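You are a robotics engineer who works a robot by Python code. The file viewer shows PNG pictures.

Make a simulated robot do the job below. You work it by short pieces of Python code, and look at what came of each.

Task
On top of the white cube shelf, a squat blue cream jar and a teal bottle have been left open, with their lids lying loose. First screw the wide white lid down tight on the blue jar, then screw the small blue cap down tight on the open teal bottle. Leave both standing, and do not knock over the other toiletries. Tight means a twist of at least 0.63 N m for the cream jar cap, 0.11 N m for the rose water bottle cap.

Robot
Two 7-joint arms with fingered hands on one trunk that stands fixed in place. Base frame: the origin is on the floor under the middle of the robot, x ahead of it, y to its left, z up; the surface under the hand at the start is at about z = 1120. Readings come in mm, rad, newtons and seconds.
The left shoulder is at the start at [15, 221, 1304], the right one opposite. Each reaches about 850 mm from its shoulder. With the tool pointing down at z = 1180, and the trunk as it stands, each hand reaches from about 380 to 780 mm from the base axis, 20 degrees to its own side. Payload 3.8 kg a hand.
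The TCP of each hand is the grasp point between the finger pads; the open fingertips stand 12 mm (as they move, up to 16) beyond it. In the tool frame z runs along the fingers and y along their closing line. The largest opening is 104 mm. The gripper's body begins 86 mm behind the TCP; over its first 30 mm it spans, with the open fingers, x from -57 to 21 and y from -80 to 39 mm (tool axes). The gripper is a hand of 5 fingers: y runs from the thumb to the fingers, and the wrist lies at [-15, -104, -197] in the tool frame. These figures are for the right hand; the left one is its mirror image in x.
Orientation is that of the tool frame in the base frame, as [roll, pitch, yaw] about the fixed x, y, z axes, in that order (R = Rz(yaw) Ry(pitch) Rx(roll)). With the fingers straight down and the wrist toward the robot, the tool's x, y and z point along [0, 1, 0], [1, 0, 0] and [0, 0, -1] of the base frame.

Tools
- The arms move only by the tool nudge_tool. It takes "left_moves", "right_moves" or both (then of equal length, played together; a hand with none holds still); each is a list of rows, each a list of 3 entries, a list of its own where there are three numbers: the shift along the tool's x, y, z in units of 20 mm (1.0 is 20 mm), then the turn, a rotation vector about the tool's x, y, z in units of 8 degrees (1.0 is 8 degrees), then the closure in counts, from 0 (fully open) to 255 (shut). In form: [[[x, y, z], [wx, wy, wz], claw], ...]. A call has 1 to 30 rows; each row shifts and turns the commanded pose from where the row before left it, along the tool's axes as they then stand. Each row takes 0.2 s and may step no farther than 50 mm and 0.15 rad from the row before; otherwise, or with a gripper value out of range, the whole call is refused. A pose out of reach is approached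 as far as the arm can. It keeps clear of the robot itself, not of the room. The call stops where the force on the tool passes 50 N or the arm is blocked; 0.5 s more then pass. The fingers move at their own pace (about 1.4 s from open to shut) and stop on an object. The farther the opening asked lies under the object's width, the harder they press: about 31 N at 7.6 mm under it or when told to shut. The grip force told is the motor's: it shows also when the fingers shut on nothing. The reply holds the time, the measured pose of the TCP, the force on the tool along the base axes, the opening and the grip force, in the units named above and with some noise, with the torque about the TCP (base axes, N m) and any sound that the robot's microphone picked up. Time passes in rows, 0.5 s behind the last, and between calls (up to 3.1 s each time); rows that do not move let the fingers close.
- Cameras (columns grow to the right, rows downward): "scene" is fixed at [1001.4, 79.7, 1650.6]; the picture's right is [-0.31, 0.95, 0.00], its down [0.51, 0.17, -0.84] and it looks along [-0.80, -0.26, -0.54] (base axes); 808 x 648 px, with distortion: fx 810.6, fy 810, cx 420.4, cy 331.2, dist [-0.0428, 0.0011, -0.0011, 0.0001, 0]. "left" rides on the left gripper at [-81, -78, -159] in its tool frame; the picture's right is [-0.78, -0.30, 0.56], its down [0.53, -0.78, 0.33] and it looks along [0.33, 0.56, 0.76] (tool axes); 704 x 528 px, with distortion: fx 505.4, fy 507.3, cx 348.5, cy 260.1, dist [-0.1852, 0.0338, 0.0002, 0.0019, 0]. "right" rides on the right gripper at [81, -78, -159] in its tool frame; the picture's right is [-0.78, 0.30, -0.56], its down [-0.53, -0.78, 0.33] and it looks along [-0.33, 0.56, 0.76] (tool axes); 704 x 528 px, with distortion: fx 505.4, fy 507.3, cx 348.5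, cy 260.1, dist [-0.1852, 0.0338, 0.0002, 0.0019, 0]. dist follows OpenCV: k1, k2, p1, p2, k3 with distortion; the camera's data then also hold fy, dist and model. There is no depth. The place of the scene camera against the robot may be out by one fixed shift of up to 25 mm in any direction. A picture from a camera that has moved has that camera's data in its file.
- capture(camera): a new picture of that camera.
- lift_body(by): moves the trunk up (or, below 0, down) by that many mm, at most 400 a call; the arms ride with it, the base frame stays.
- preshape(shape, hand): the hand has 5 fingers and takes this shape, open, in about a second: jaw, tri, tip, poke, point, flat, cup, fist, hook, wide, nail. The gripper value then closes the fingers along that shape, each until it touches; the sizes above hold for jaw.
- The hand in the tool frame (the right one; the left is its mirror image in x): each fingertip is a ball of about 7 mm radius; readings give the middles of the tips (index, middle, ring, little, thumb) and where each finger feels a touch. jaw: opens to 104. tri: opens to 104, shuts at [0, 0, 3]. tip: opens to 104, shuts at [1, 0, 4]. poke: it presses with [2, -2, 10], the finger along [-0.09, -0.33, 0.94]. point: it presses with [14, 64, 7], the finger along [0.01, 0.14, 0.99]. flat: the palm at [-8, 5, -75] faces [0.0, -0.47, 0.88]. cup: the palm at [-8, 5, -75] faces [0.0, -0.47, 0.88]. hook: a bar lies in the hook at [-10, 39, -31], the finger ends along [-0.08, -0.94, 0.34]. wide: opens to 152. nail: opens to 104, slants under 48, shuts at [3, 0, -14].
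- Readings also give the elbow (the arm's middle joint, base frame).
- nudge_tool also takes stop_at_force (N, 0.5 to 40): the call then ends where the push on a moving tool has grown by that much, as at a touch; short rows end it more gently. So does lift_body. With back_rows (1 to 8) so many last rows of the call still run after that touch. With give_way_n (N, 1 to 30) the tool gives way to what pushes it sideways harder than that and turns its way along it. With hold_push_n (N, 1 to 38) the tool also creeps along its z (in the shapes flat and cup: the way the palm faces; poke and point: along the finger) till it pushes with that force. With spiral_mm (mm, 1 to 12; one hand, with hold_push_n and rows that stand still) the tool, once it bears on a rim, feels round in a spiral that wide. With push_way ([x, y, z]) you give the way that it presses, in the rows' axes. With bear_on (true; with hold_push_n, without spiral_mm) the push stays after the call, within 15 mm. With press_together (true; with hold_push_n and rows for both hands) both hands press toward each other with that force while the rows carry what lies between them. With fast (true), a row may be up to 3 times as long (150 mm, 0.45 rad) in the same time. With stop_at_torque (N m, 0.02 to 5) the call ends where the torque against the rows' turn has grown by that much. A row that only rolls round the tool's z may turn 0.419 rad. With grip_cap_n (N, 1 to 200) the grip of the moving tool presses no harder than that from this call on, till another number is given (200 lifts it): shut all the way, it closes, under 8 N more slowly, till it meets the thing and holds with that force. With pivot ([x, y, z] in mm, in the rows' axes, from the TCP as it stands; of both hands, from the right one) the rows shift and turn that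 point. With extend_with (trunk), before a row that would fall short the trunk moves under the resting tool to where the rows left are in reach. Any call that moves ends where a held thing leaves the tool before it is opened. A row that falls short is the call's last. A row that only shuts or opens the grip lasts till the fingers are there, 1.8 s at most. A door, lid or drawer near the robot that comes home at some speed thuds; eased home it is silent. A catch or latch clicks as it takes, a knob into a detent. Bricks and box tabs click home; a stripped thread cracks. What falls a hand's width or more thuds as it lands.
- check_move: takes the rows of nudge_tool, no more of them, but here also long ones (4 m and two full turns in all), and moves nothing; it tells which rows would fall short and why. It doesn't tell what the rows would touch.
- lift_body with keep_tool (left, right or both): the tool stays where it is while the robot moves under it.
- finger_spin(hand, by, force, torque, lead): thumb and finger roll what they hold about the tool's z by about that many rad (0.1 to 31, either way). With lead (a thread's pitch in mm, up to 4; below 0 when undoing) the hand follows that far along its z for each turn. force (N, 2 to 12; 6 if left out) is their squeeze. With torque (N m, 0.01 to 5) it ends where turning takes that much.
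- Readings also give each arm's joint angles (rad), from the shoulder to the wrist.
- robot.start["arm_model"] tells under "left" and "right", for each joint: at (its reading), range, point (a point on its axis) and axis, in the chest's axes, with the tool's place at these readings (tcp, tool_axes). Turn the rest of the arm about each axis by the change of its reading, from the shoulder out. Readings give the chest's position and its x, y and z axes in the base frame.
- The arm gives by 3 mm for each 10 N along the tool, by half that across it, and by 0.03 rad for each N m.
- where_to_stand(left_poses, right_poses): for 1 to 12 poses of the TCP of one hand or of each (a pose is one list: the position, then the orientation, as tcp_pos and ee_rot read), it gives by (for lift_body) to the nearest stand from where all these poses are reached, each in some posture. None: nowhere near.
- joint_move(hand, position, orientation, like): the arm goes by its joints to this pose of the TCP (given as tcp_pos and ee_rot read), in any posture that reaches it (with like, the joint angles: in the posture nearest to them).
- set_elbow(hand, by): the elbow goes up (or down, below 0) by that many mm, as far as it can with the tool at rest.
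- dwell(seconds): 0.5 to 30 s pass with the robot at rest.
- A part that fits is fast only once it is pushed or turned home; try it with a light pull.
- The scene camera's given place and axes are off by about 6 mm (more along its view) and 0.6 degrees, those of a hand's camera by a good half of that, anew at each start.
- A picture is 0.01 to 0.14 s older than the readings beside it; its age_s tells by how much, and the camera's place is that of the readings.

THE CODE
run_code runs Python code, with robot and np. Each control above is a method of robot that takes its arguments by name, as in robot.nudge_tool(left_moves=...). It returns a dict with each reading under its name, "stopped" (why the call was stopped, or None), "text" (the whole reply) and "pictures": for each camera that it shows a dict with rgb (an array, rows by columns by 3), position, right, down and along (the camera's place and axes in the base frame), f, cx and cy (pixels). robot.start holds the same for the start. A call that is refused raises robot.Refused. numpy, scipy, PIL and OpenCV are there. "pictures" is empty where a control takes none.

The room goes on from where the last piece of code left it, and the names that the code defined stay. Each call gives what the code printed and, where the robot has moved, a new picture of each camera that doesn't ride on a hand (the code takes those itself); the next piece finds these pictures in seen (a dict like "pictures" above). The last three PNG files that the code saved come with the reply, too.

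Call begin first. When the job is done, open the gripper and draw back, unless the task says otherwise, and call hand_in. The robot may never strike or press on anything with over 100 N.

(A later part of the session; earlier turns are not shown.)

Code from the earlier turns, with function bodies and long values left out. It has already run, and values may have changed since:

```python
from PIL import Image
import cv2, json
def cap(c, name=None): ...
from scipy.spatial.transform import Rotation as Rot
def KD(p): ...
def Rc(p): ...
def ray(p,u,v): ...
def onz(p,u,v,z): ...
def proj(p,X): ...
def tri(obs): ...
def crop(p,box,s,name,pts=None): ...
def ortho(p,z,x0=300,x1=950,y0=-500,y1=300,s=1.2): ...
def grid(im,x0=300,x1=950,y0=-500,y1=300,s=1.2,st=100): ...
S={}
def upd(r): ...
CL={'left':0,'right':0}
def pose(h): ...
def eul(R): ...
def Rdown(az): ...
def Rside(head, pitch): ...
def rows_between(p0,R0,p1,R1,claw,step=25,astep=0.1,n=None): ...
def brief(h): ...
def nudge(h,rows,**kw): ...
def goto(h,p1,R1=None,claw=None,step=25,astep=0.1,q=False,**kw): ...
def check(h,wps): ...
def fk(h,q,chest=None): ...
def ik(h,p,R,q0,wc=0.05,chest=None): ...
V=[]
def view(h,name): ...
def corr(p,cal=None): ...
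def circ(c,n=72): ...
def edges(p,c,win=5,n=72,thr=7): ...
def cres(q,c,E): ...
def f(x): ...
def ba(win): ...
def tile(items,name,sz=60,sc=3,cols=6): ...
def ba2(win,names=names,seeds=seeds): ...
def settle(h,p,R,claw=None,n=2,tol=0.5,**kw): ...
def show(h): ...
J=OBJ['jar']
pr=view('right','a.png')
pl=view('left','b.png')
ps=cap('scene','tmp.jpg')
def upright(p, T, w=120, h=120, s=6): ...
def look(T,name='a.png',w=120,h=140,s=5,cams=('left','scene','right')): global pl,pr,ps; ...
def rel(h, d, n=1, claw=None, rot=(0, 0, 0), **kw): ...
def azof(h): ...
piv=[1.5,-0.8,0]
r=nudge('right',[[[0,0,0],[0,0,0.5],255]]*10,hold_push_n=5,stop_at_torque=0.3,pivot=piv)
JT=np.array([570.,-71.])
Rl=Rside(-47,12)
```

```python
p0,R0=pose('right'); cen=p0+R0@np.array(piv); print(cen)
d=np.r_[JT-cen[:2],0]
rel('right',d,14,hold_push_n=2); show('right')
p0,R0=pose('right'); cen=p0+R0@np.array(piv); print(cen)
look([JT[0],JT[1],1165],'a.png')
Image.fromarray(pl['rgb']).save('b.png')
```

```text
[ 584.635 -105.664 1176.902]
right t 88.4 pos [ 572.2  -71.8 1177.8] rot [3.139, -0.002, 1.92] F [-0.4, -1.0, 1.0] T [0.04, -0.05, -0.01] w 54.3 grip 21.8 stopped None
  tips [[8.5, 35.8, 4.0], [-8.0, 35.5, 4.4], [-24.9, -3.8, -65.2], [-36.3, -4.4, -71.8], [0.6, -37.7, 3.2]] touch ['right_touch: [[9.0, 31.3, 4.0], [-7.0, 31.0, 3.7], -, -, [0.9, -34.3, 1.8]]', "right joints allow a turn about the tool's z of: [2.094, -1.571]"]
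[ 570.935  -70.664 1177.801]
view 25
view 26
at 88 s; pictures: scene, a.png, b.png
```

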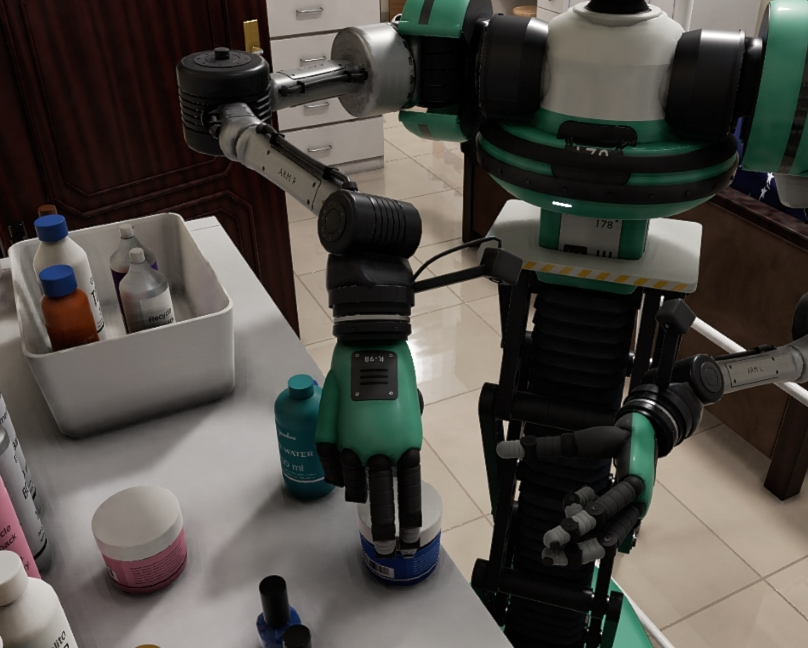

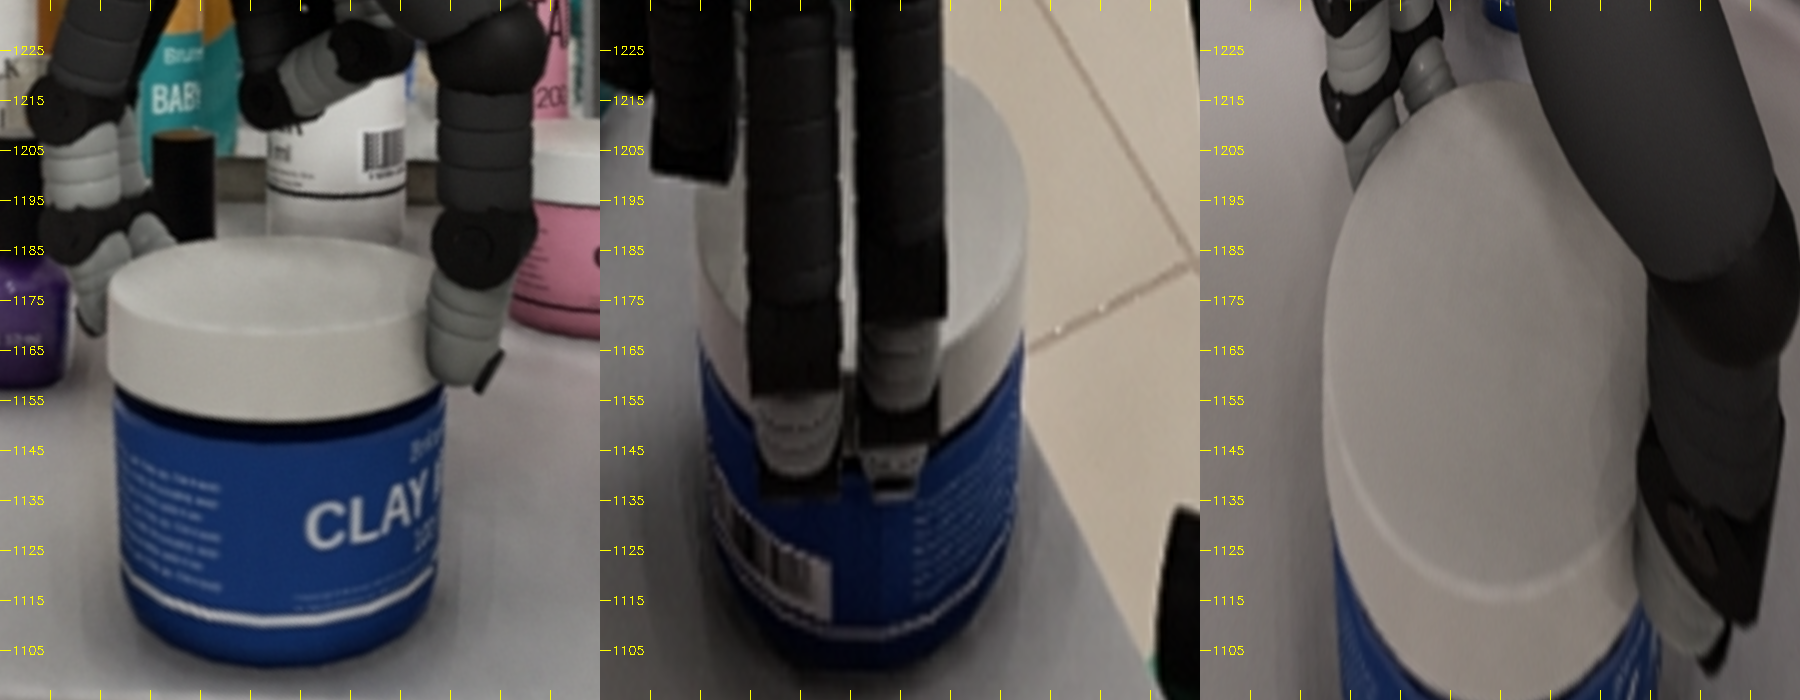

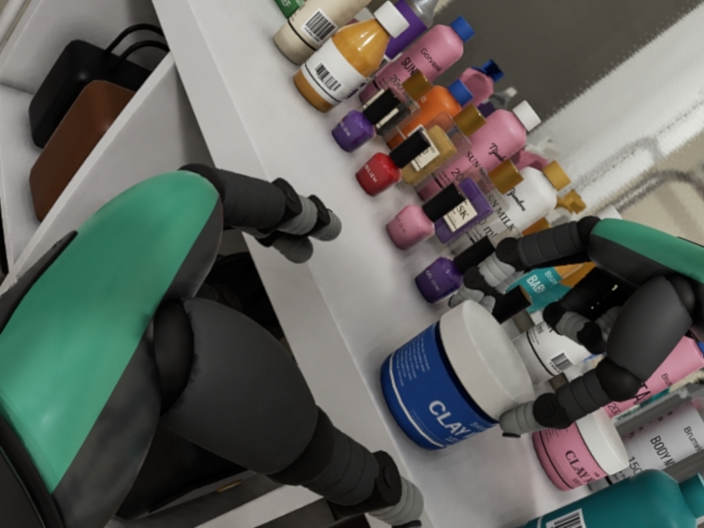

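```python
JC=np.array([570.7,-70.8,1139.5]); zh=np.array([np.cos(np.radians(-47)),np.sin(np.radians(-47)),0])
PL=JC-Rl[:,2]*3.5
goto('left',PL-zh*95+[0,0,4],Rl,claw=15,step=15); 
goto('left',PL-zh*45+[0,0,1],Rl,step=8,stop_at_force=4); show('left')
look([JT[0],JT[1],1160],'a.png',160,140,3)
Image.fromarray(pl['rgb']).save('b.png');Image.fromarray(pr['rgb']).save('c.png')
print(S['left_joint angles'],S['left_elbow'])
```

```text
left t 89.4 pos [ 503.9    0.9 1144.3] rot [-3.139, 1.358, 2.322] F [0.1, 0.3, 0.2] T [0.01, 0.02, -0.02] w 96.9 grip 0.0 stopped None
left t 91.9 pos [ 539.3  -36.2 1142.7] rot [-3.132, 1.359, 2.33] F [-0.1, -0.4, 0.1] T [0.0, 0.0, -0.01] w 96.9 grip 0.0 stopped None
left t 91.9 pos [ 539.3  -36.2 1142.7] rot [-3.132, 1.359, 2.33] F [-0.1, -0.4, 0.1] T [0.0, 0.0, -0.01] w 96.9 grip 0.0 stopped None
  tips [[-8.8, 56.0, 3.5], [8.9, 55.5, 4.3], [25.0, -6.8, -55.2], [36.5, -7.8, -60.5], [0.5, -56.9, 2.3]] touch ["left joints allow a turn about the tool's z of: [4.363, -1.571]"]
view 27
view 28
[0.239, 0.218, -0.75, 1.836, -0.668, -0.785, 2.407] [101.5, 264.3, 1106.4]
at 92 s; pictures: scene, a.png, b.png, c.png
```

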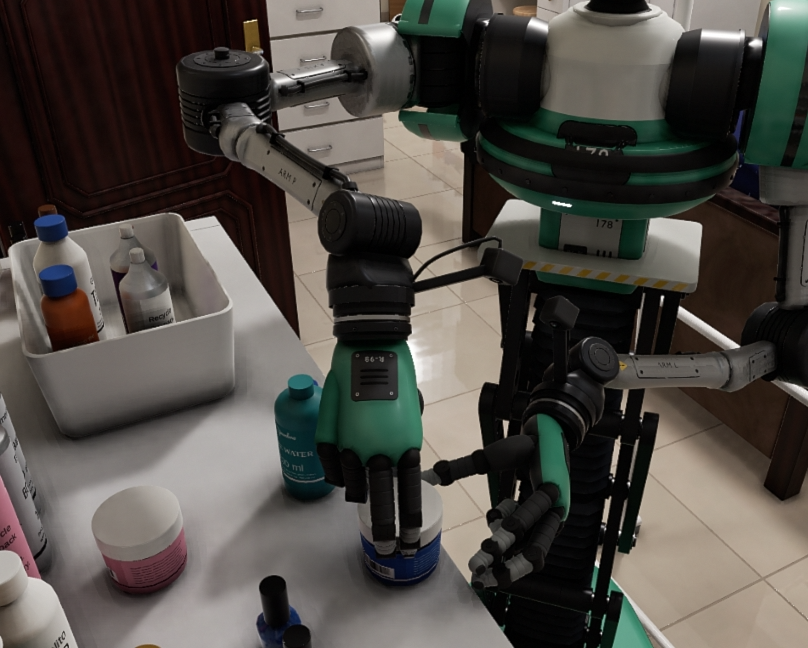

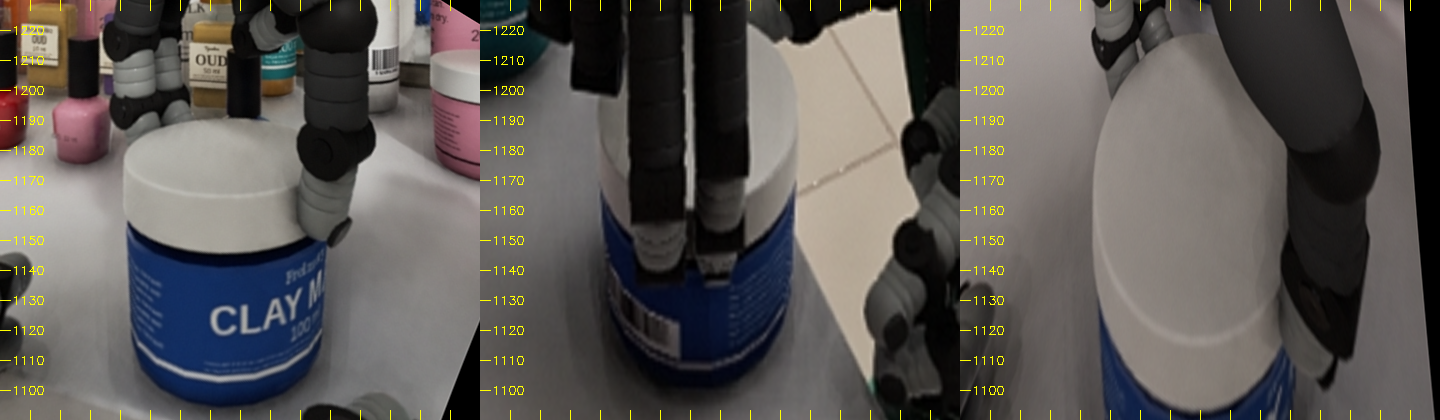

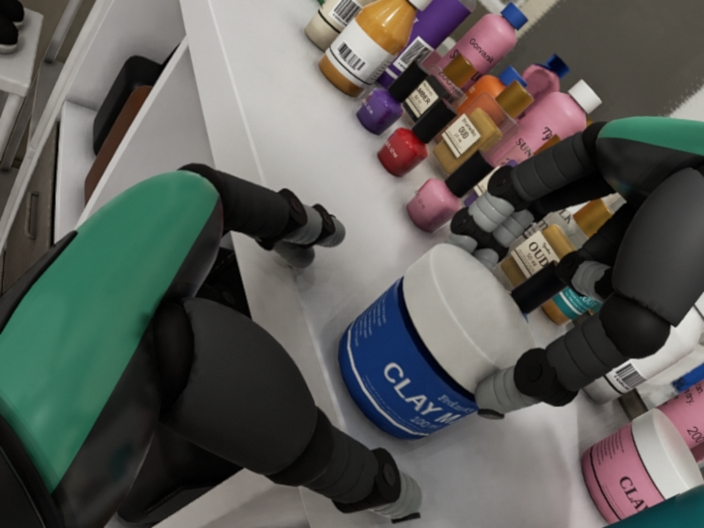

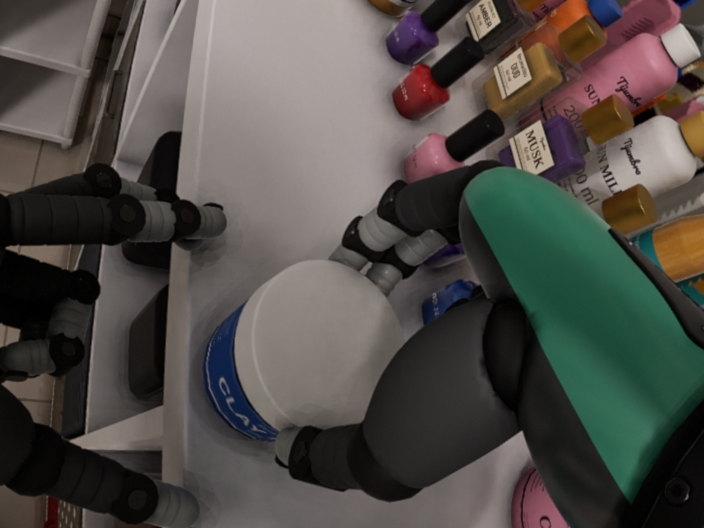

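```python
print(PL)
goto('left',PL-zh*8,Rl,step=4,stop_at_force=3); show('left')
if not S['stopped']:
    goto('left',PL,Rl,step=1.5,stop_at_force=2.5); show('left')
show('right')
pl=view('left','a.png'); pr=view('right','b.png')
```

```text
[ 568.365  -68.296 1140.228]
left t 94.3 pos [ 560.4  -62.  1139.6] rot [-3.141, 1.365, 2.32] F [0.3, -0.2, 0.2] T [0.0, 0.0, 0.0] w 96.9 grip 0.1 stopped None
left t 94.3 pos [ 560.4  -62.  1139.6] rot [-3.141, 1.365, 2.32] F [0.3, -0.2, 0.2] T [0.0, 0.0, 0.0] w 96.9 grip 0.1 stopped None
  tips [[-8.8, 56.0, 3.5], [8.9, 55.5, 4.3], [25.0, -6.8, -55.2], [36.5, -7.8, -60.5], [0.5, -56.9, 2.3]] touch ["left joints allow a turn about the tool's z of: [4.363, -1.222]"]
   ! stopped in row 7 (left hand): the force on the tool changed by as much as was asked; the commanded pose now lies on the row's line, as far along as the tool got
left t 96.3 pos [ 566.4  -65.5 1140.1] rot [3.131, 1.365, 2.319] F [0.2, 0.6, 0.0] T [-0.01, 0.0, 0.02] w 96.9 grip 0.2 stopped stopped in row 7 (left hand): the force on the tool changed by as much as was asked; the commanded pose now lies on the row's line, as far along as the tool got
left t 96.3 pos [ 566.4  -65.5 1140.1] rot [3.131, 1.365, 2.319] F [0.2, 0.6, 0.0] T [-0.01, 0.0, 0.02] w 96.9 grip 0.2 stopped stopped in row 7 (left hand): the force on the tool changed by as much as was asked; the commanded pose now lies on the row's line, as far along as the tool got
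  tips [[-8.8, 56.0, 3.5], [8.9, 55.5, 4.3], [25.1, -6.9, -56.2], [36.5, -7.8, -60.5], [0.5, -56.9, 2.3]] touch ['left_touch: [-, -, [29.0, 21.8, -29.5], -, -]', "left joints allow a turn about the tool's z of: [4.363, -1.047]"]
right t 96.3 pos [ 572.2  -71.4 1177.9] rot [3.139, -0.002, 1.92] F [-0.3, 0.1, 1.2] T [0.02, -0.06, 0.03] w 54.2 grip 21.7 stopped stopped in row 7 (left hand): the force on the tool changed by as much as was asked; the commanded pose now lies on the row's line, as far along as the tool got
  tips [[8.5, 35.8, 4.0], [-8.0, 35.5, 4.4], [-24.9, -3.8, -65.2], [-36.3, -4.4, -71.8], [0.4, -37.9, 3.9]] touch ['right_touch: [[8.9, 32.0, 3.4], [-6.7, 31.4, 4.6], -, -, [-0.2, -33.6, 2.4]]']
view 29
view 30
at 96 s; pictures: scene, a.png, b.png
```

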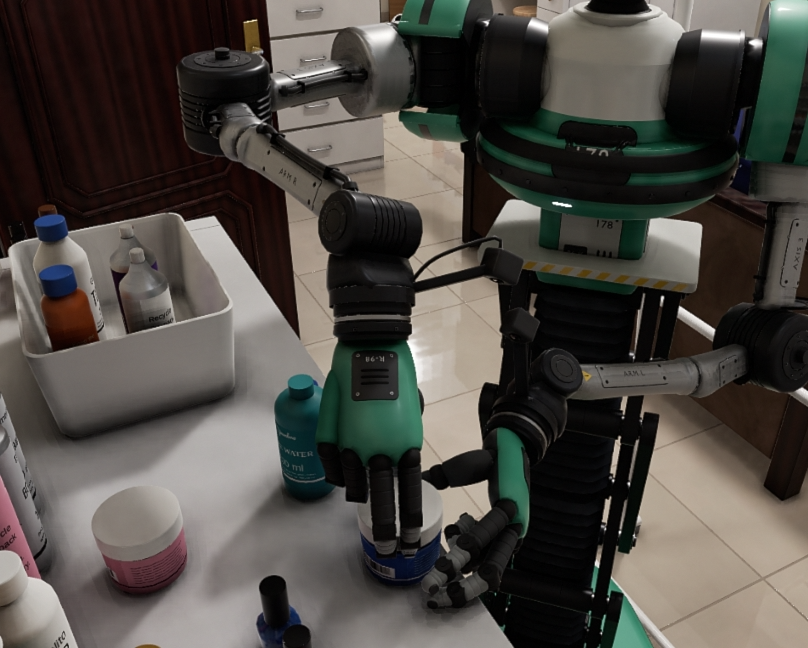

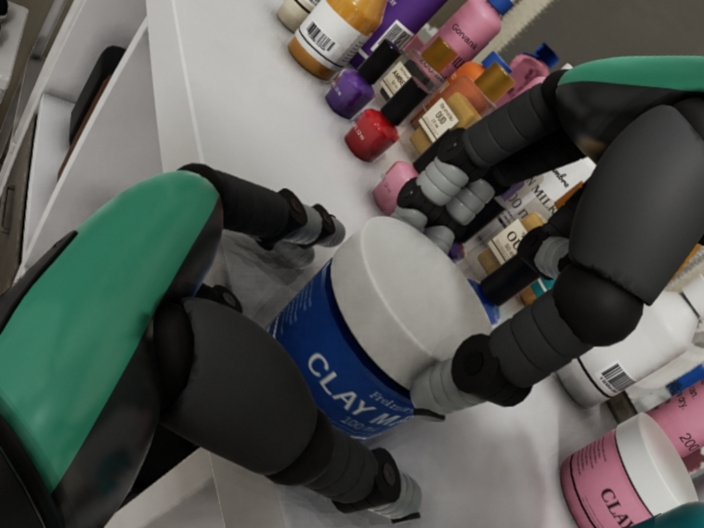

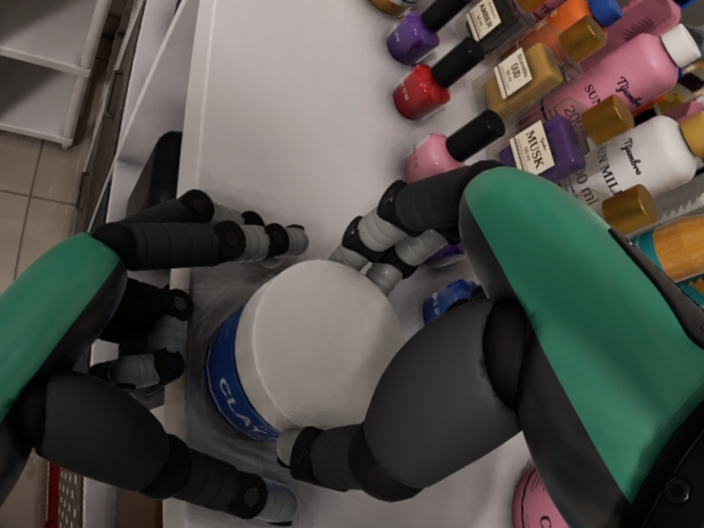

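```python
rel('left',[0,0,0.8],1)
rel('right',-zh*3,4,hold_push_n=2); show('right')
nudge('left',[[[0,0,0],[0,0,0],255]],grip_cap_n=8); show('left'); brief('right')
nudge('left',[[[0,0,0],[0,0,0],255]]*4,grip_cap_n=30); show('left'); show('right')
pl=view('left','a.png'); pr=view('right','b.png')
```

```text
right t 97.9 pos [ 569.8  -70.7 1178. ] rot [3.137, -0.002, 1.92] F [0.6, -1.3, 1.8] T [0.08, -0.05, -0.01] w 54.3 grip 22.0 stopped None
  tips [[8.5, 35.8, 4.0], [-8.0, 35.5, 4.4], [-24.9, -3.8, -65.2], [-36.3, -4.4, -71.8], [0.4, -37.9, 3.9]] touch ['right_touch: [[9.0, 31.3, 4.3], [-6.4, 30.8, 3.6], -, -, [0.1, -33.8, 1.9]]', "right joints allow a turn about the tool's z of: [2.094, -1.571]"]
left t 100.8 pos [ 566.   -66.9 1140.3] rot [3.122, 1.365, 2.311] F [-0.5, 0.8, 0.2] T [0.02, 0.0, 0.04] w 59.0 grip 7.9 stopped None
  tips [[-7.8, 36.6, 4.4], [8.0, 37.0, 3.9], [23.7, -7.0, -59.7], [36.1, -7.8, -66.0], [0.7, -36.0, 3.3]] touch ['left_mean force: [-0.71, 1.38, 0.23]', 'left_touch: [[-8.5, 32.6, 3.1], [8.4, 31.7, 2.4], [29.3, 17.2, -30.6], -, [-1.6, -30.9, 1.5]]', "left joints allow a turn about the tool's z of: [4.363, -1.047]"]
right t 100.8 pos [ 569.6  -70.2 1177.9] rot [3.137, -0.002, 1.917] F [-0.7, 0.3, 3.1] T [0.01, -0.02, -0.04] w 54.6 grip 22.1 stopped None
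left t 101.9 pos [ 566.1  -67.4 1140.1] rot [3.122, 1.365, 2.311] F [-0.2, -1.1, 0.8] T [-0.02, 0.03, 0.09] w 49.9 grip 30.5 stopped None
  tips [[-9.7, 36.7, 3.7], [7.6, 36.2, 4.8], [24.7, -4.5, -65.3], [37.5, -6.2, -70.3], [-0.2, -35.2, 2.6]] touch ['left_mean force: [-0.04, 0.15, -0.13]', 'left_touch: [[-9.2, 33.1, 2.7], [8.0, 32.1, 3.0], [27.4, 16.8, -28.7], -, [-0.4, -31.3, 1.3]]', "left joints allow a turn about the tool's z of: [4.363, -1.047]"]
right t 101.9 pos [ 569.9  -68.5 1177.2] rot [3.135, -0.003, 1.917] F [-1.1, 0.5, 2.8] T [0.0, -0.06, -0.06] w 54.5 grip 21.5 stopped None
  tips [[8.7, 36.2, 4.1], [-9.4, 35.0, 3.0], [-24.9, -3.8, -65.2], [-36.3, -4.4, -71.8], [0.4, -37.6, 3.2]] touch ['right_mean force: [-0.7, 0.22, 3.07]', 'right_touch: [[8.2, 31.9, 4.2], [-6.7, 31.1, 2.9], -, -, [1.3, -33.9, 1.7]]']
view 31
view 32
at 102 s; pictures: scene, a.png, b.png
```

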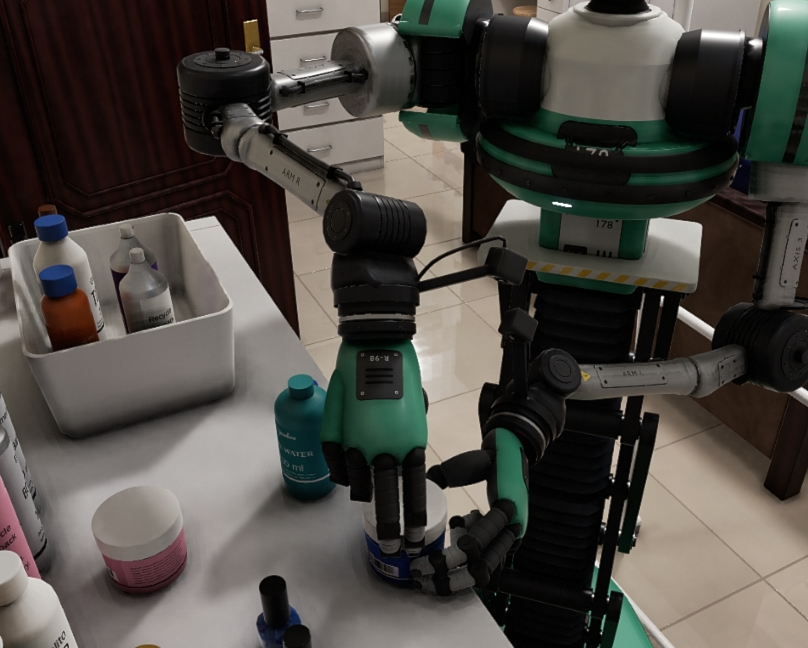

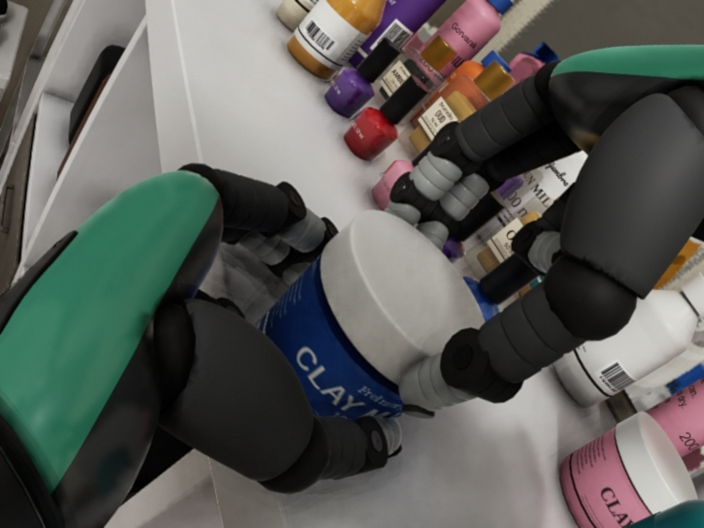

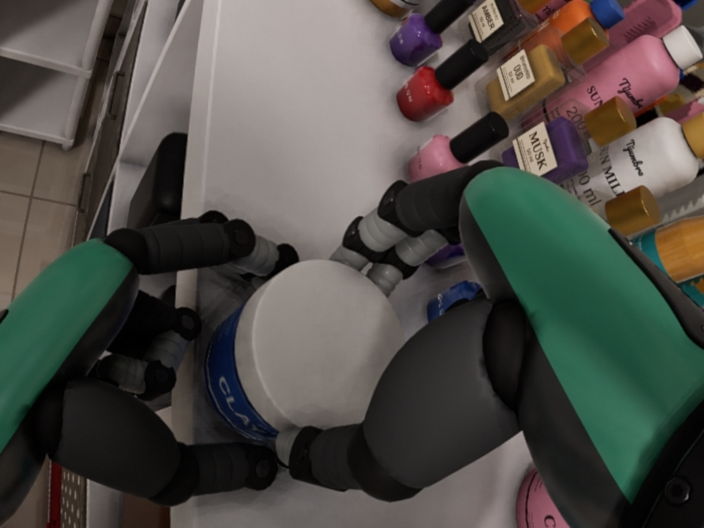

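```python
def tq(h,n=8):
    T=[];F=[]
    for i in range(n):
        r=upd(robot.capture(camera=h)) if False else upd(robot.dwell(seconds=0.5))
        T.append([S['left_ft_torque'],S['right_ft_torque']]);F.append([S['left_ft_force'],S['right_ft_force']])
    T=np.mean(T,0);F=np.mean(F,0); print('  mean T left',T[0],'right',T[1],' F left',F[0],'right',F[1]); return T,F
def turn(h,deg,stepdeg=4,push=4,lim=0.4,pivot=None):
    n=int(np.ceil(abs(deg)/stepdeg)); a0=azof(h)
    kw=dict(stop_at_torque=lim)
    if push: kw['hold_push_n']=push
    if pivot is not None: kw['pivot']=list(map(float,pivot))
    r=nudge(h,[[[0,0,0],[0,0,deg/n/8],CL[h]]]*n,**kw)
    print('turned',round(a0-azof(h),1),'az',round(azof(h),1)); brief('right'); brief('left'); return r
look([568.5,-67.5,1160],'a.png',120,140,4)
turn('right',24,push=4,lim=0.35,pivot=piv); tq('right',4); show('right')
look([568.5,-67.5,1160],'b.png',120,140,4)
```

```text
view 33
view 34
turned 23.8 az 176.0
right t 103.6 pos [ 568.4  -70.2 1177.4] rot [3.136, -0.007, 1.501] F [-1.2, 1.2, 3.8] T [-0.01, -0.01, 0.09] w 54.4 grip 22.0 stopped None
left t 103.6 pos [ 566.2  -67.4 1140.1] rot [-3.141, 1.365, 2.326] F [0.6, -0.3, -0.2] T [-0.01, 0.01, -0.05] w 49.5 grip 29.8 stopped None
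  mean T left [ 0.005  0.02  -0.065] right [ 0.013 -0.01   0.075]  F left [ 0.975 -0.15  -0.075] right [-0.7    0.025  4.2  ]
right t 105.6 pos [ 568.4  -70.7 1177.3] rot [3.138, -0.005, 1.501] F [-0.5, 0.7, 2.9] T [0.01, 0.02, 0.03] w 54.4 grip 21.9 stopped None
  tips [[8.6, 36.2, 3.9], [-8.1, 34.7, 2.9], [-24.9, -3.8, -65.2], [-36.3, -4.4, -71.8], [1.0, -39.8, 2.6]] touch ['right_mean force: [-0.89, 0.45, 3.4]', 'right_touch: [[8.9, 32.7, 3.7], [-6.6, 30.9, 3.0], -, -, [1.1, -34.0, 2.0]]']
view 35
view 36
at 106 s; pictures: scene, a.png, b.png
```

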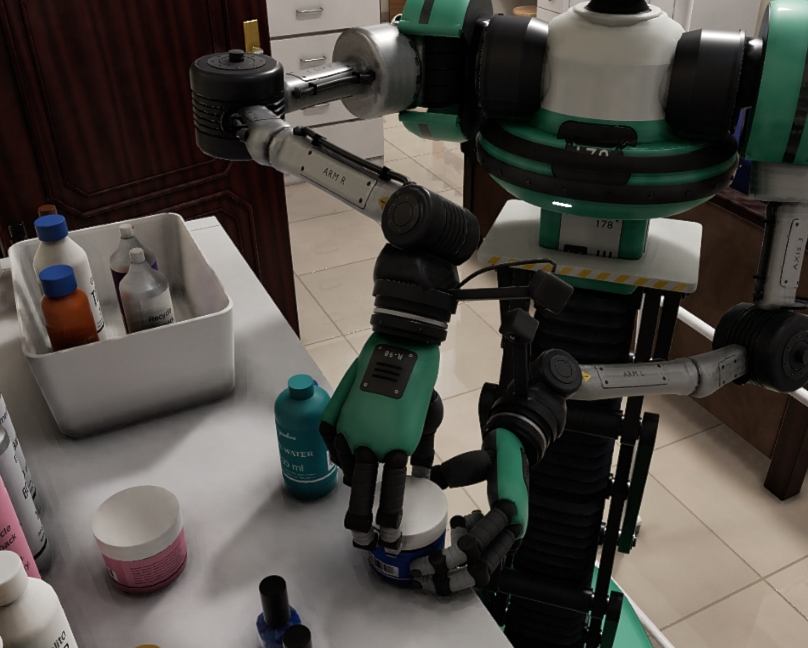

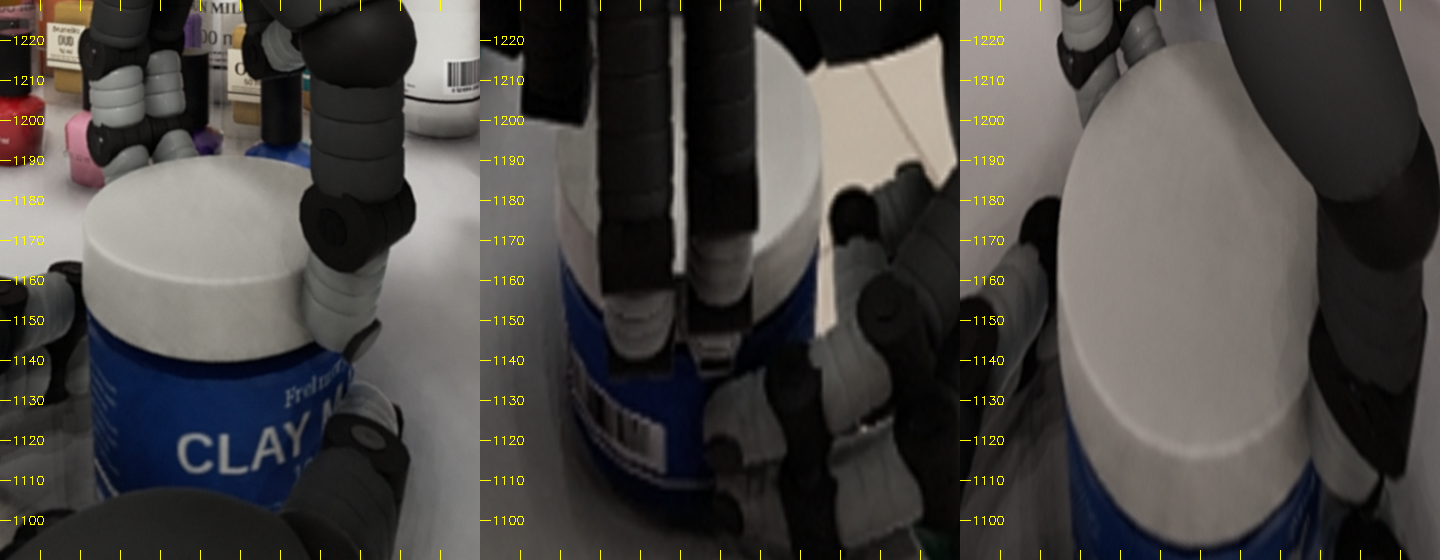

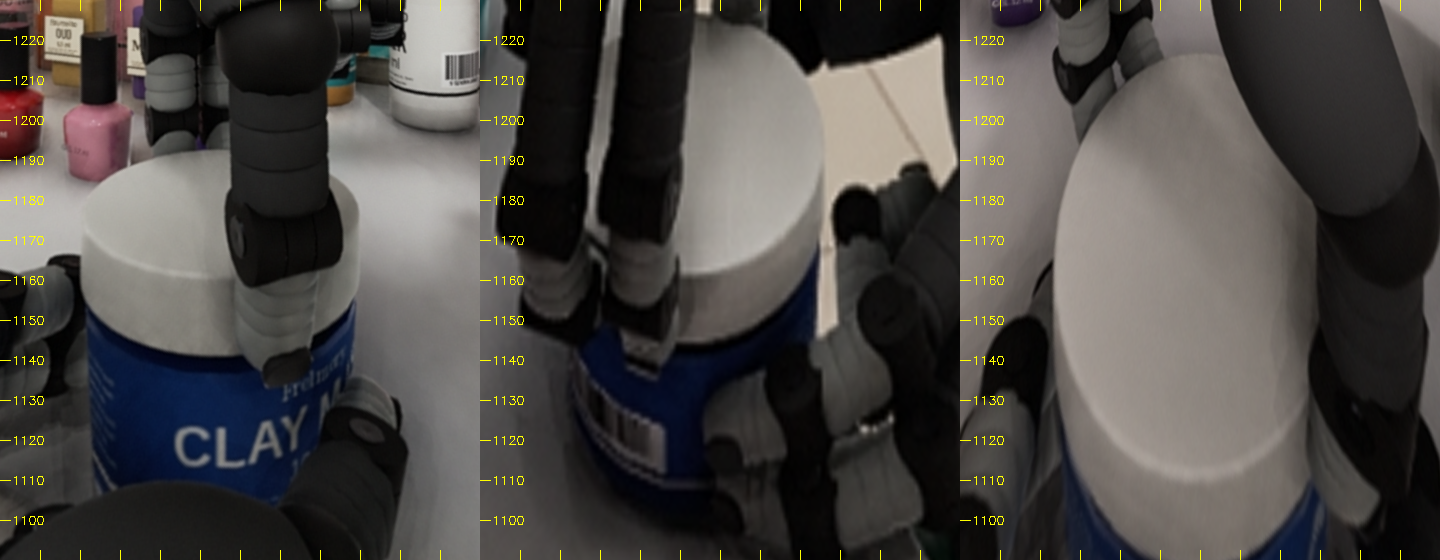

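```python
turn('right',14,push=4,lim=0.35,pivot=piv); total=38
def regrip(az,z,cen,openc=55,cap_n=22,pv=piv):
    nudge('right',[[[0,0,0],[0,0,0],openc]]); 
    R=Rdown(az); P=np.r_[cen,z]-R@np.array(pv)
    p0,R0=pose('right')
    rel('right',[0,0,max(0,z+2-p0[2])],1)
    goto('right',P+[0,0,2],R,astep=0.12,stop_at_force=4,q=True)
    if S['stopped']: show('right'); return False
    goto('right',P,R,q=True); show('right')
    nudge('right',[[[0,0,0],[0,0,0],255]],grip_cap_n=8)
    nudge('right',[[[0,0,0],[0,0,0],255]]*3,grip_cap_n=cap_n); show('right'); return True
p0,R0=pose('right'); cen=(p0+R0@np.array(piv))[:2]; print(cen)
nudge('right',[[[0,0,0],[0,0,0],55]]); show('right')
look([568.5,-67.5,1160],'a.png',120,140,4)
```

```text
turned 13.6 az 162.4
right t 106.8 pos [ 568.3  -69.3 1176.7] rot [3.138, -0.008, 1.263] F [-2.9, 0.5, 3.1] T [0.03, 0.04, 0.08] w 54.1 grip 22.5 stopped None
left t 106.8 pos [ 566.4  -67.3 1140.1] rot [-3.141, 1.365, 2.326] F [1.7, 0.2, -0.5] T [-0.02, 0.01, -0.05] w 49.5 grip 30.0 stopped None
[567.992 -67.628]
right t 109.1 pos [ 568.2  -69.1 1176.4] rot [3.138, -0.008, 1.263] F [-0.2, -0.1, -0.8] T [-0.03, 0.06, 0.01] w 81.3 grip 0.0 stopped None
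  tips [[8.2, 48.6, 4.2], [-9.2, 48.1, 3.7], [-24.9, -6.3, -57.8], [-36.9, -7.3, -64.0], [0.5, -49.0, 2.6]] touch ['right_mean force: [-0.23, 0.03, 0.45]', "right joints allow a turn about the tool's z of: [1.396, -2.269]"]
view 37
view 38
at 109 s; pictures: scene, a.png
```

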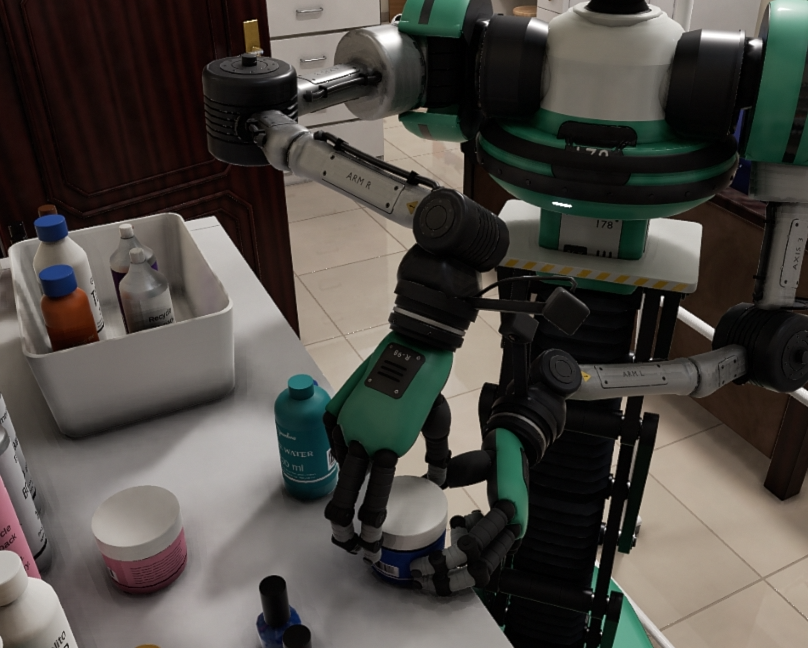

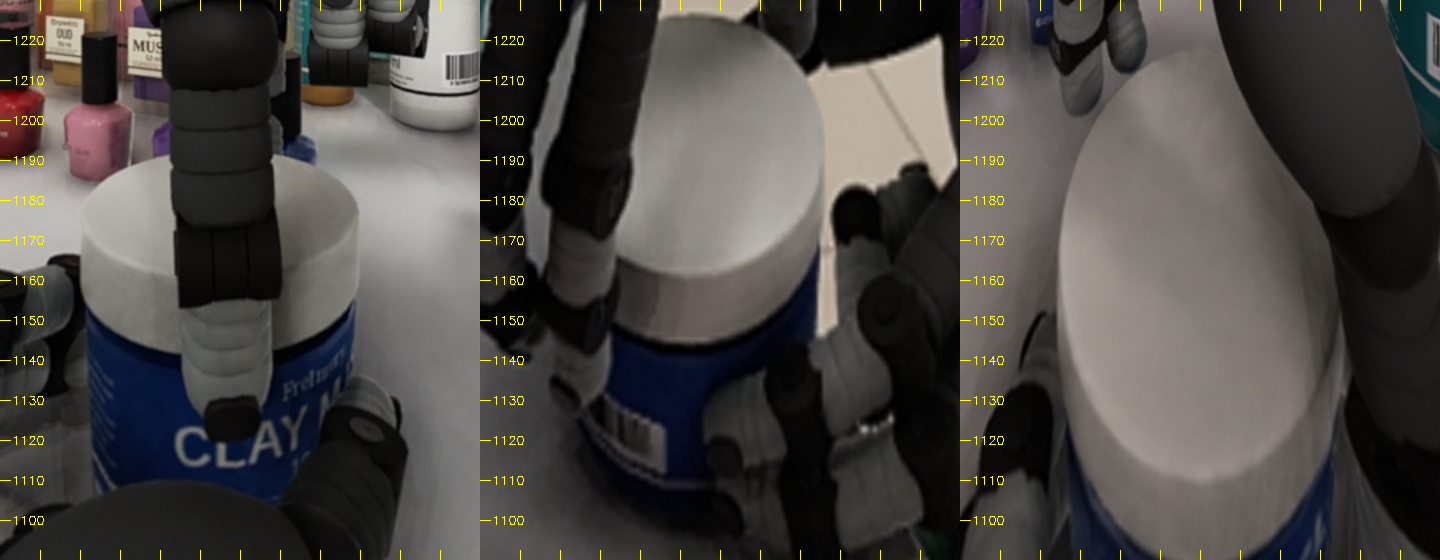

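```python
cen=np.array([568.2,-67.7]); piv=[0.8,-0.6,0]
ok=regrip(235,1177.5,cen,pv=piv)
pl=view('left','b.png')
if ok:
    turn('right',36,push=4,lim=0.35,pivot=piv)
    if not S['stopped']: turn('right',36,push=4,lim=0.35,pivot=piv)
    tq('right',3); show('right')
look([568.5,-67.5,1160],'a.png',120,140,4)
```

```text
right t 113.6 pos [ 567.9  -66.5 1178.2] rot [3.139, -0.001, 2.531] F [0.9, -0.7, -0.5] T [-0.03, 0.0, -0.04] w 81.0 grip 0.1 stopped None
  tips [[8.2, 48.6, 4.2], [-9.2, 48.1, 3.7], [-25.0, -7.3, -54.2], [-36.1, -7.6, -62.3], [0.5, -49.0, 2.6]] touch ["right joints allow a turn about the tool's z of: [2.618, -1.047]"]
right t 115.7 pos [ 568.   -66.3 1177.8] rot [3.14, -0.001, 2.529] F [0.6, -0.8, -0.5] T [-0.05, 0.0, -0.04] w 57.9 grip 22.4 stopped None
  tips [[9.0, 37.9, 4.6], [-9.1, 35.8, 4.0], [-24.5, -7.4, -62.7], [-34.9, -7.0, -69.8], [0.3, -38.0, 2.6]] touch ['right_mean force: [0.17, -0.56, -0.08]', 'right_touch: [[9.1, 33.3, 4.0], [-6.9, 32.1, 4.2], -, -, [0.1, -33.1, 2.6]]', "right joints allow a turn about the tool's z of: [2.618, -1.047]"]
view 39
turned 35.9 az 199.0
right t 117.9 pos [ 568.9  -68.2 1176.2] rot [3.14, -0.008, 1.902] F [-1.5, -0.8, 4.2] T [-0.02, 0.05, 0.06] w 55.4 grip 21.6 stopped None
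left t 117.9 pos [ 566.   -66.9 1140.3] rot [3.134, 1.366, 2.32] F [1.4, 1.3, -0.9] T [0.0, 0.01, -0.06] w 49.2 grip 29.9 stopped None
turned 36.0 az 162.9
right t 120.2 pos [ 569.1  -68.9 1175.5] rot [-3.136, -0.004, 1.273] F [-2.6, -0.5, 4.4] T [-0.01, -0.03, 0.06] w 54.7 grip 22.1 stopped None
left t 120.2 pos [ 566.1  -67.1 1140.4] rot [3.134, 1.366, 2.32] F [2.0, 0.5, -0.7] T [0.02, 0.01, -0.02] w 49.2 grip 30.9 stopped None
  mean T left [ 0.01  -0.01  -0.057] right [ 0.02  -0.043  0.063]  F left [ 1.2    1.1   -0.867] right [-1.2   -0.267  3.7  ]
right t 121.7 pos [ 568.8  -68.8 1175.4] rot [-3.138, -0.004, 1.273] F [-1.1, 0.5, 3.7] T [-0.02, -0.06, 0.06] w 54.2 grip 21.4 stopped None
  tips [[8.5, 35.6, 4.7], [-9.2, 36.0, 4.3], [-24.8, -5.3, -66.7], [-36.5, -5.1, -71.3], [-0.2, -38.6, 2.6]] touch ['right_mean force: [-1.51, -0.71, 3.87]', 'right_touch: [[8.0, 32.3, 4.3], [-8.4, 30.9, 3.9], -, -, [0.0, -33.6, 2.1]]']
view 40
view 41
at 122 s; pictures: scene, b.png, a.png
```

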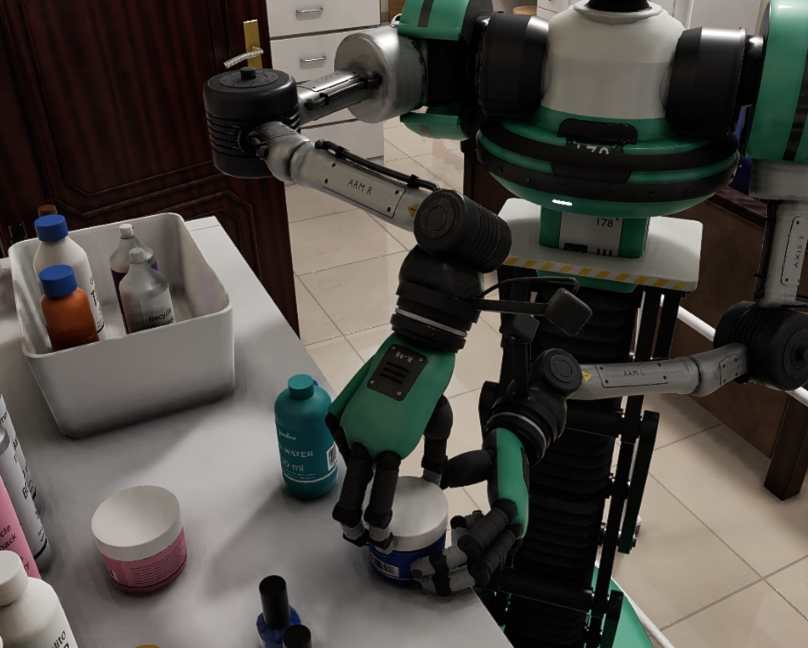

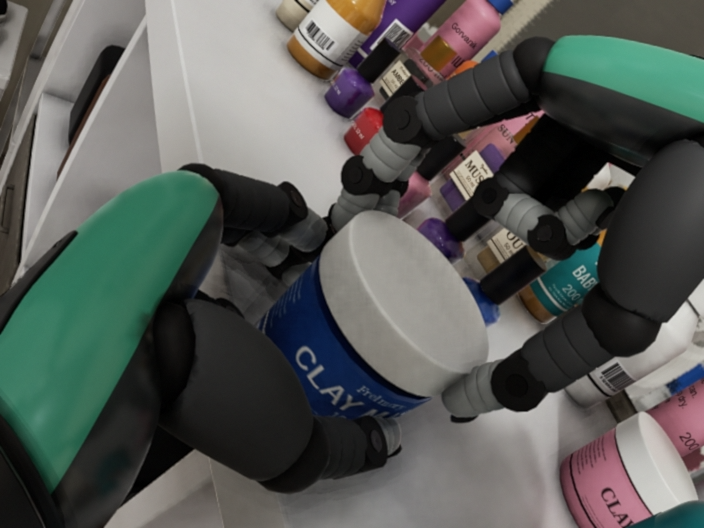

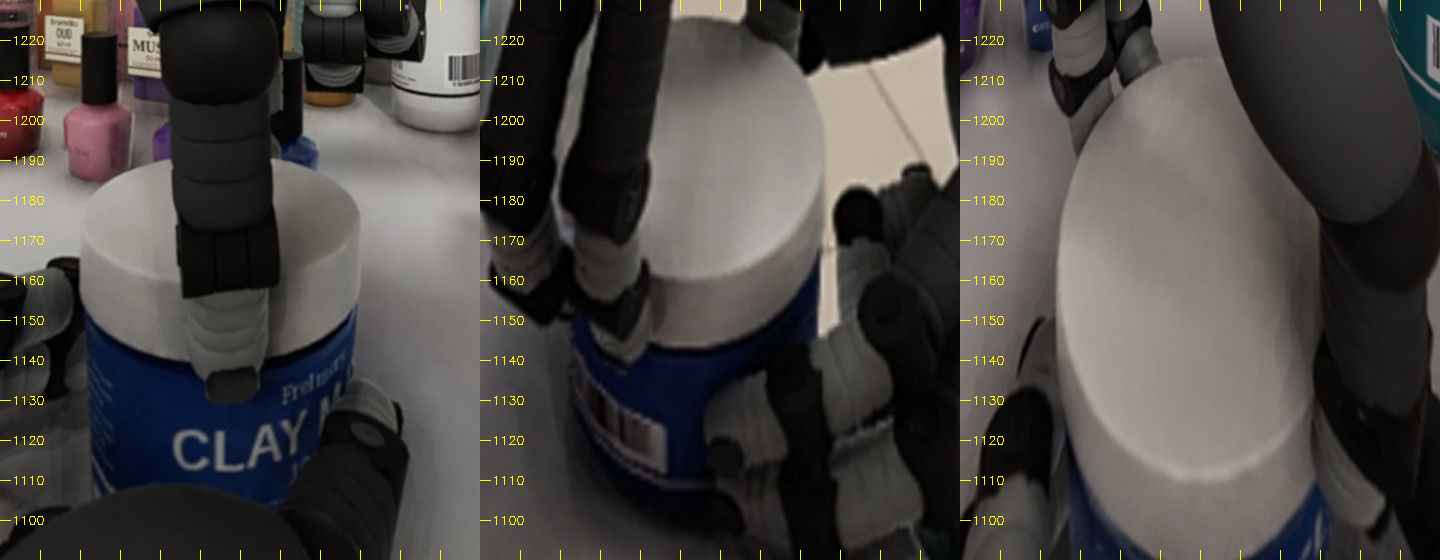

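```python
total=110
for k in range(2):
    ok=regrip(235,1176.5,cen,pv=piv,cap_n=26)
    if not ok: break
    a0=azof('right')
    for j in range(3):
        turn('right',24,stepdeg=3,push=3,lim=0.25,pivot=piv)
        if S['stopped'] or S['right_ft_torque'][2]>0.2: break
    st=S['stopped'] or S['right_ft_torque'][2]>0.2
    total+=a0-azof('right'); print('TOTAL',total)
    if st: break
tq('right',3); show('right')
look([568.5,-67.5,1160],'a.png',120,140,4)
```

```text
right t 127.4 pos [ 571.1  -69.  1175.4] rot [-3.138, -0.001, 2.531] F [-0.3, -0.3, -0.7] T [0.01, 0.0, 0.0] w 82.1 grip 0.1 stopped None
  tips [[9.1, 48.0, 4.0], [-9.2, 48.3, 3.7], [-25.3, -7.2, -54.1], [-35.8, -8.3, -62.3], [-0.9, -48.8, 3.3]] touch ["right joints allow a turn about the tool's z of: [2.618, -1.047]"]
right t 129.6 pos [ 571.2  -69.1 1175.4] rot [-3.138, 0.0, 2.532] F [-0.8, -0.4, 0.0] T [0.0, 0.02, 0.03] w 54.5 grip 26.0 stopped None
  tips [[8.9, 37.6, 4.4], [-9.8, 35.9, 4.0], [-25.7, -6.6, -64.4], [-35.6, -6.9, -68.5], [0.1, -37.3, 2.9]] touch ['right_mean force: [0.49, 0.47, -0.07]', 'right_touch: [[8.0, 34.4, 3.6], [-7.3, 32.3, 3.9], -, -, [1.0, -32.1, 2.5]]', "right joints allow a turn about the tool's z of: [2.618, -1.047]"]
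turned 24.0 az 211.1
right t 131.7 pos [ 570.4  -70.7 1174.9] rot [-3.141, 0.0, 2.113] F [-0.1, -1.6, 2.3] T [0.01, 0.02, 0.08] w 54.0 grip 26.1 stopped None
left t 131.7 pos [ 566.3  -67.1 1139.9] rot [3.138, 1.365, 2.322] F [0.3, 0.6, -1.5] T [0.02, 0.04, -0.06] w 49.2 grip 29.6 stopped None
turned 24.2 az 186.9
right t 133.8 pos [ 569.9  -70.9 1174.7] rot [-3.137, -0.005, 1.691] F [-2.5, -1.2, 2.3] T [-0.03, 0.05, 0.07] w 52.9 grip 26.4 stopped None
left t 133.8 pos [ 566.1  -65.8 1139.4] rot [-3.137, 1.365, 2.331] F [1.4, 1.0, -1.7] T [-0.02, 0.0, -0.05] w 49.1 grip 29.6 stopped None
turned 23.5 az 163.4
right t 135.8 pos [ 568.7  -70.5 1173.7] rot [-3.136, -0.002, 1.281] F [-4.4, 0.2, 3.0] T [0.03, 0.04, 0.08] w 52.2 grip 26.1 stopped None
left t 135.8 pos [ 566.1  -65.8 1139.6] rot [-3.137, 1.365, 2.331] F [3.2, 1.2, -1.1] T [0.0, 0.02, -0.05] w 49.2 grip 30.9 stopped None
TOTAL 181.67637929371756
right t 142.4 pos [ 569.3  -66.6 1177.7] rot [3.141, -0.006, 2.529] F [-0.4, -0.1, 1.0] T [0.03, 0.02, -0.03] w 83.2 grip 0.0 stopped None
  tips [[8.6, 47.6, 4.2], [-8.9, 47.9, 3.3], [-25.2, -7.3, -55.2], [-36.4, -8.5, -62.7], [-0.3, -48.4, 2.8]] touch ["right joints allow a turn about the tool's z of: [2.618, -1.047]"]
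right t 144.8 pos [ 569.   -66.7 1177.5] rot [3.142, -0.006, 2.531] F [-1.2, 0.5, 0.5] T [-0.01, 0.09, 0.04] w 54.6 grip 25.9 stopped None
  tips [[8.6, 37.4, 3.6], [-9.9, 35.9, 4.6], [-24.6, -6.3, -64.0], [-35.7, -7.3, -69.5], [0.5, -38.2, 2.9]] touch ['right_mean force: [-1.12, 0.19, -0.12]', 'right_touch: [[7.7, 32.5, 3.9], [-9.7, 32.3, 3.9], -, -, [0.2, -33.7, 3.3]]', "right joints allow a turn about the tool's z of: [2.618, -1.047]"]
turned 24.1 az 210.9
right t 146.8 pos [ 567.9  -67.6 1174.8] rot [3.14, -0.004, 2.11] F [-0.3, 0.8, 3.4] T [0.02, 0.04, 0.06] w 54.1 grip 25.8 stopped None
left t 146.8 pos [ 565.7  -66.1 1139.6] rot [3.13, 1.365, 2.315] F [0.5, -0.4, -0.5] T [0.01, 0.01, -0.09] w 48.6 grip 29.7 stopped None
turned 23.7 az 187.2
right t 148.8 pos [ 567.9  -68.1 1174.7] rot [3.138, -0.005, 1.696] F [-2.2, 0.1, 3.0] T [-0.01, 0.04, 0.07] w 53.8 grip 26.5 stopped None
left t 148.8 pos [ 565.7  -66.1 1139.6] rot [3.138, 1.365, 2.323] F [0.7, 0.1, -1.1] T [-0.01, 0.01, -0.04] w 48.6 grip 29.9 stopped None
turned 23.9 az 163.3
right t 150.9 pos [ 567.5  -67.9 1174.4] rot [3.14, -0.004, 1.279] F [-0.3, 2.2, 3.4] T [-0.05, -0.04, 0.28] w 53.6 grip 26.4 stopped None
left t 150.9 pos [ 566.9  -67.8 1140.3] rot [-3.135, 1.365, 2.327] F [0.7, -1.3, 0.0] T [0.03, 0.03, -0.21] w 48.6 grip 30.4 stopped None
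TOTAL 253.41120028729574
  mean T left [ 0.037 -0.043 -0.303] right [-0.02  -0.007  0.35 ]  F left [-0.3   -0.033 -0.233] right [-1.167  0.633  2.733]
right t 152.5 pos [ 566.9  -67.3 1174.4] rot [3.141, -0.002, 1.283] F [-1.7, 1.3, 2.9] T [-0.03, 0.0, 0.36] w 53.3 grip 25.8 stopped None
  tips [[8.9, 36.1, 4.1], [-7.4, 36.4, 4.3], [-25.9, -4.7, -66.4], [-37.5, -6.5, -71.3], [-0.8, -39.7, 2.1]] touch ['right_mean force: [-0.85, 0.58, 2.31]', 'right_touch: [[6.9, 32.3, 4.7], [-8.0, 32.1, 4.2], -, -, [-0.6, -34.0, 2.3]]']
view 42
view 43
at 152 s; pictures: scene, a.png
```

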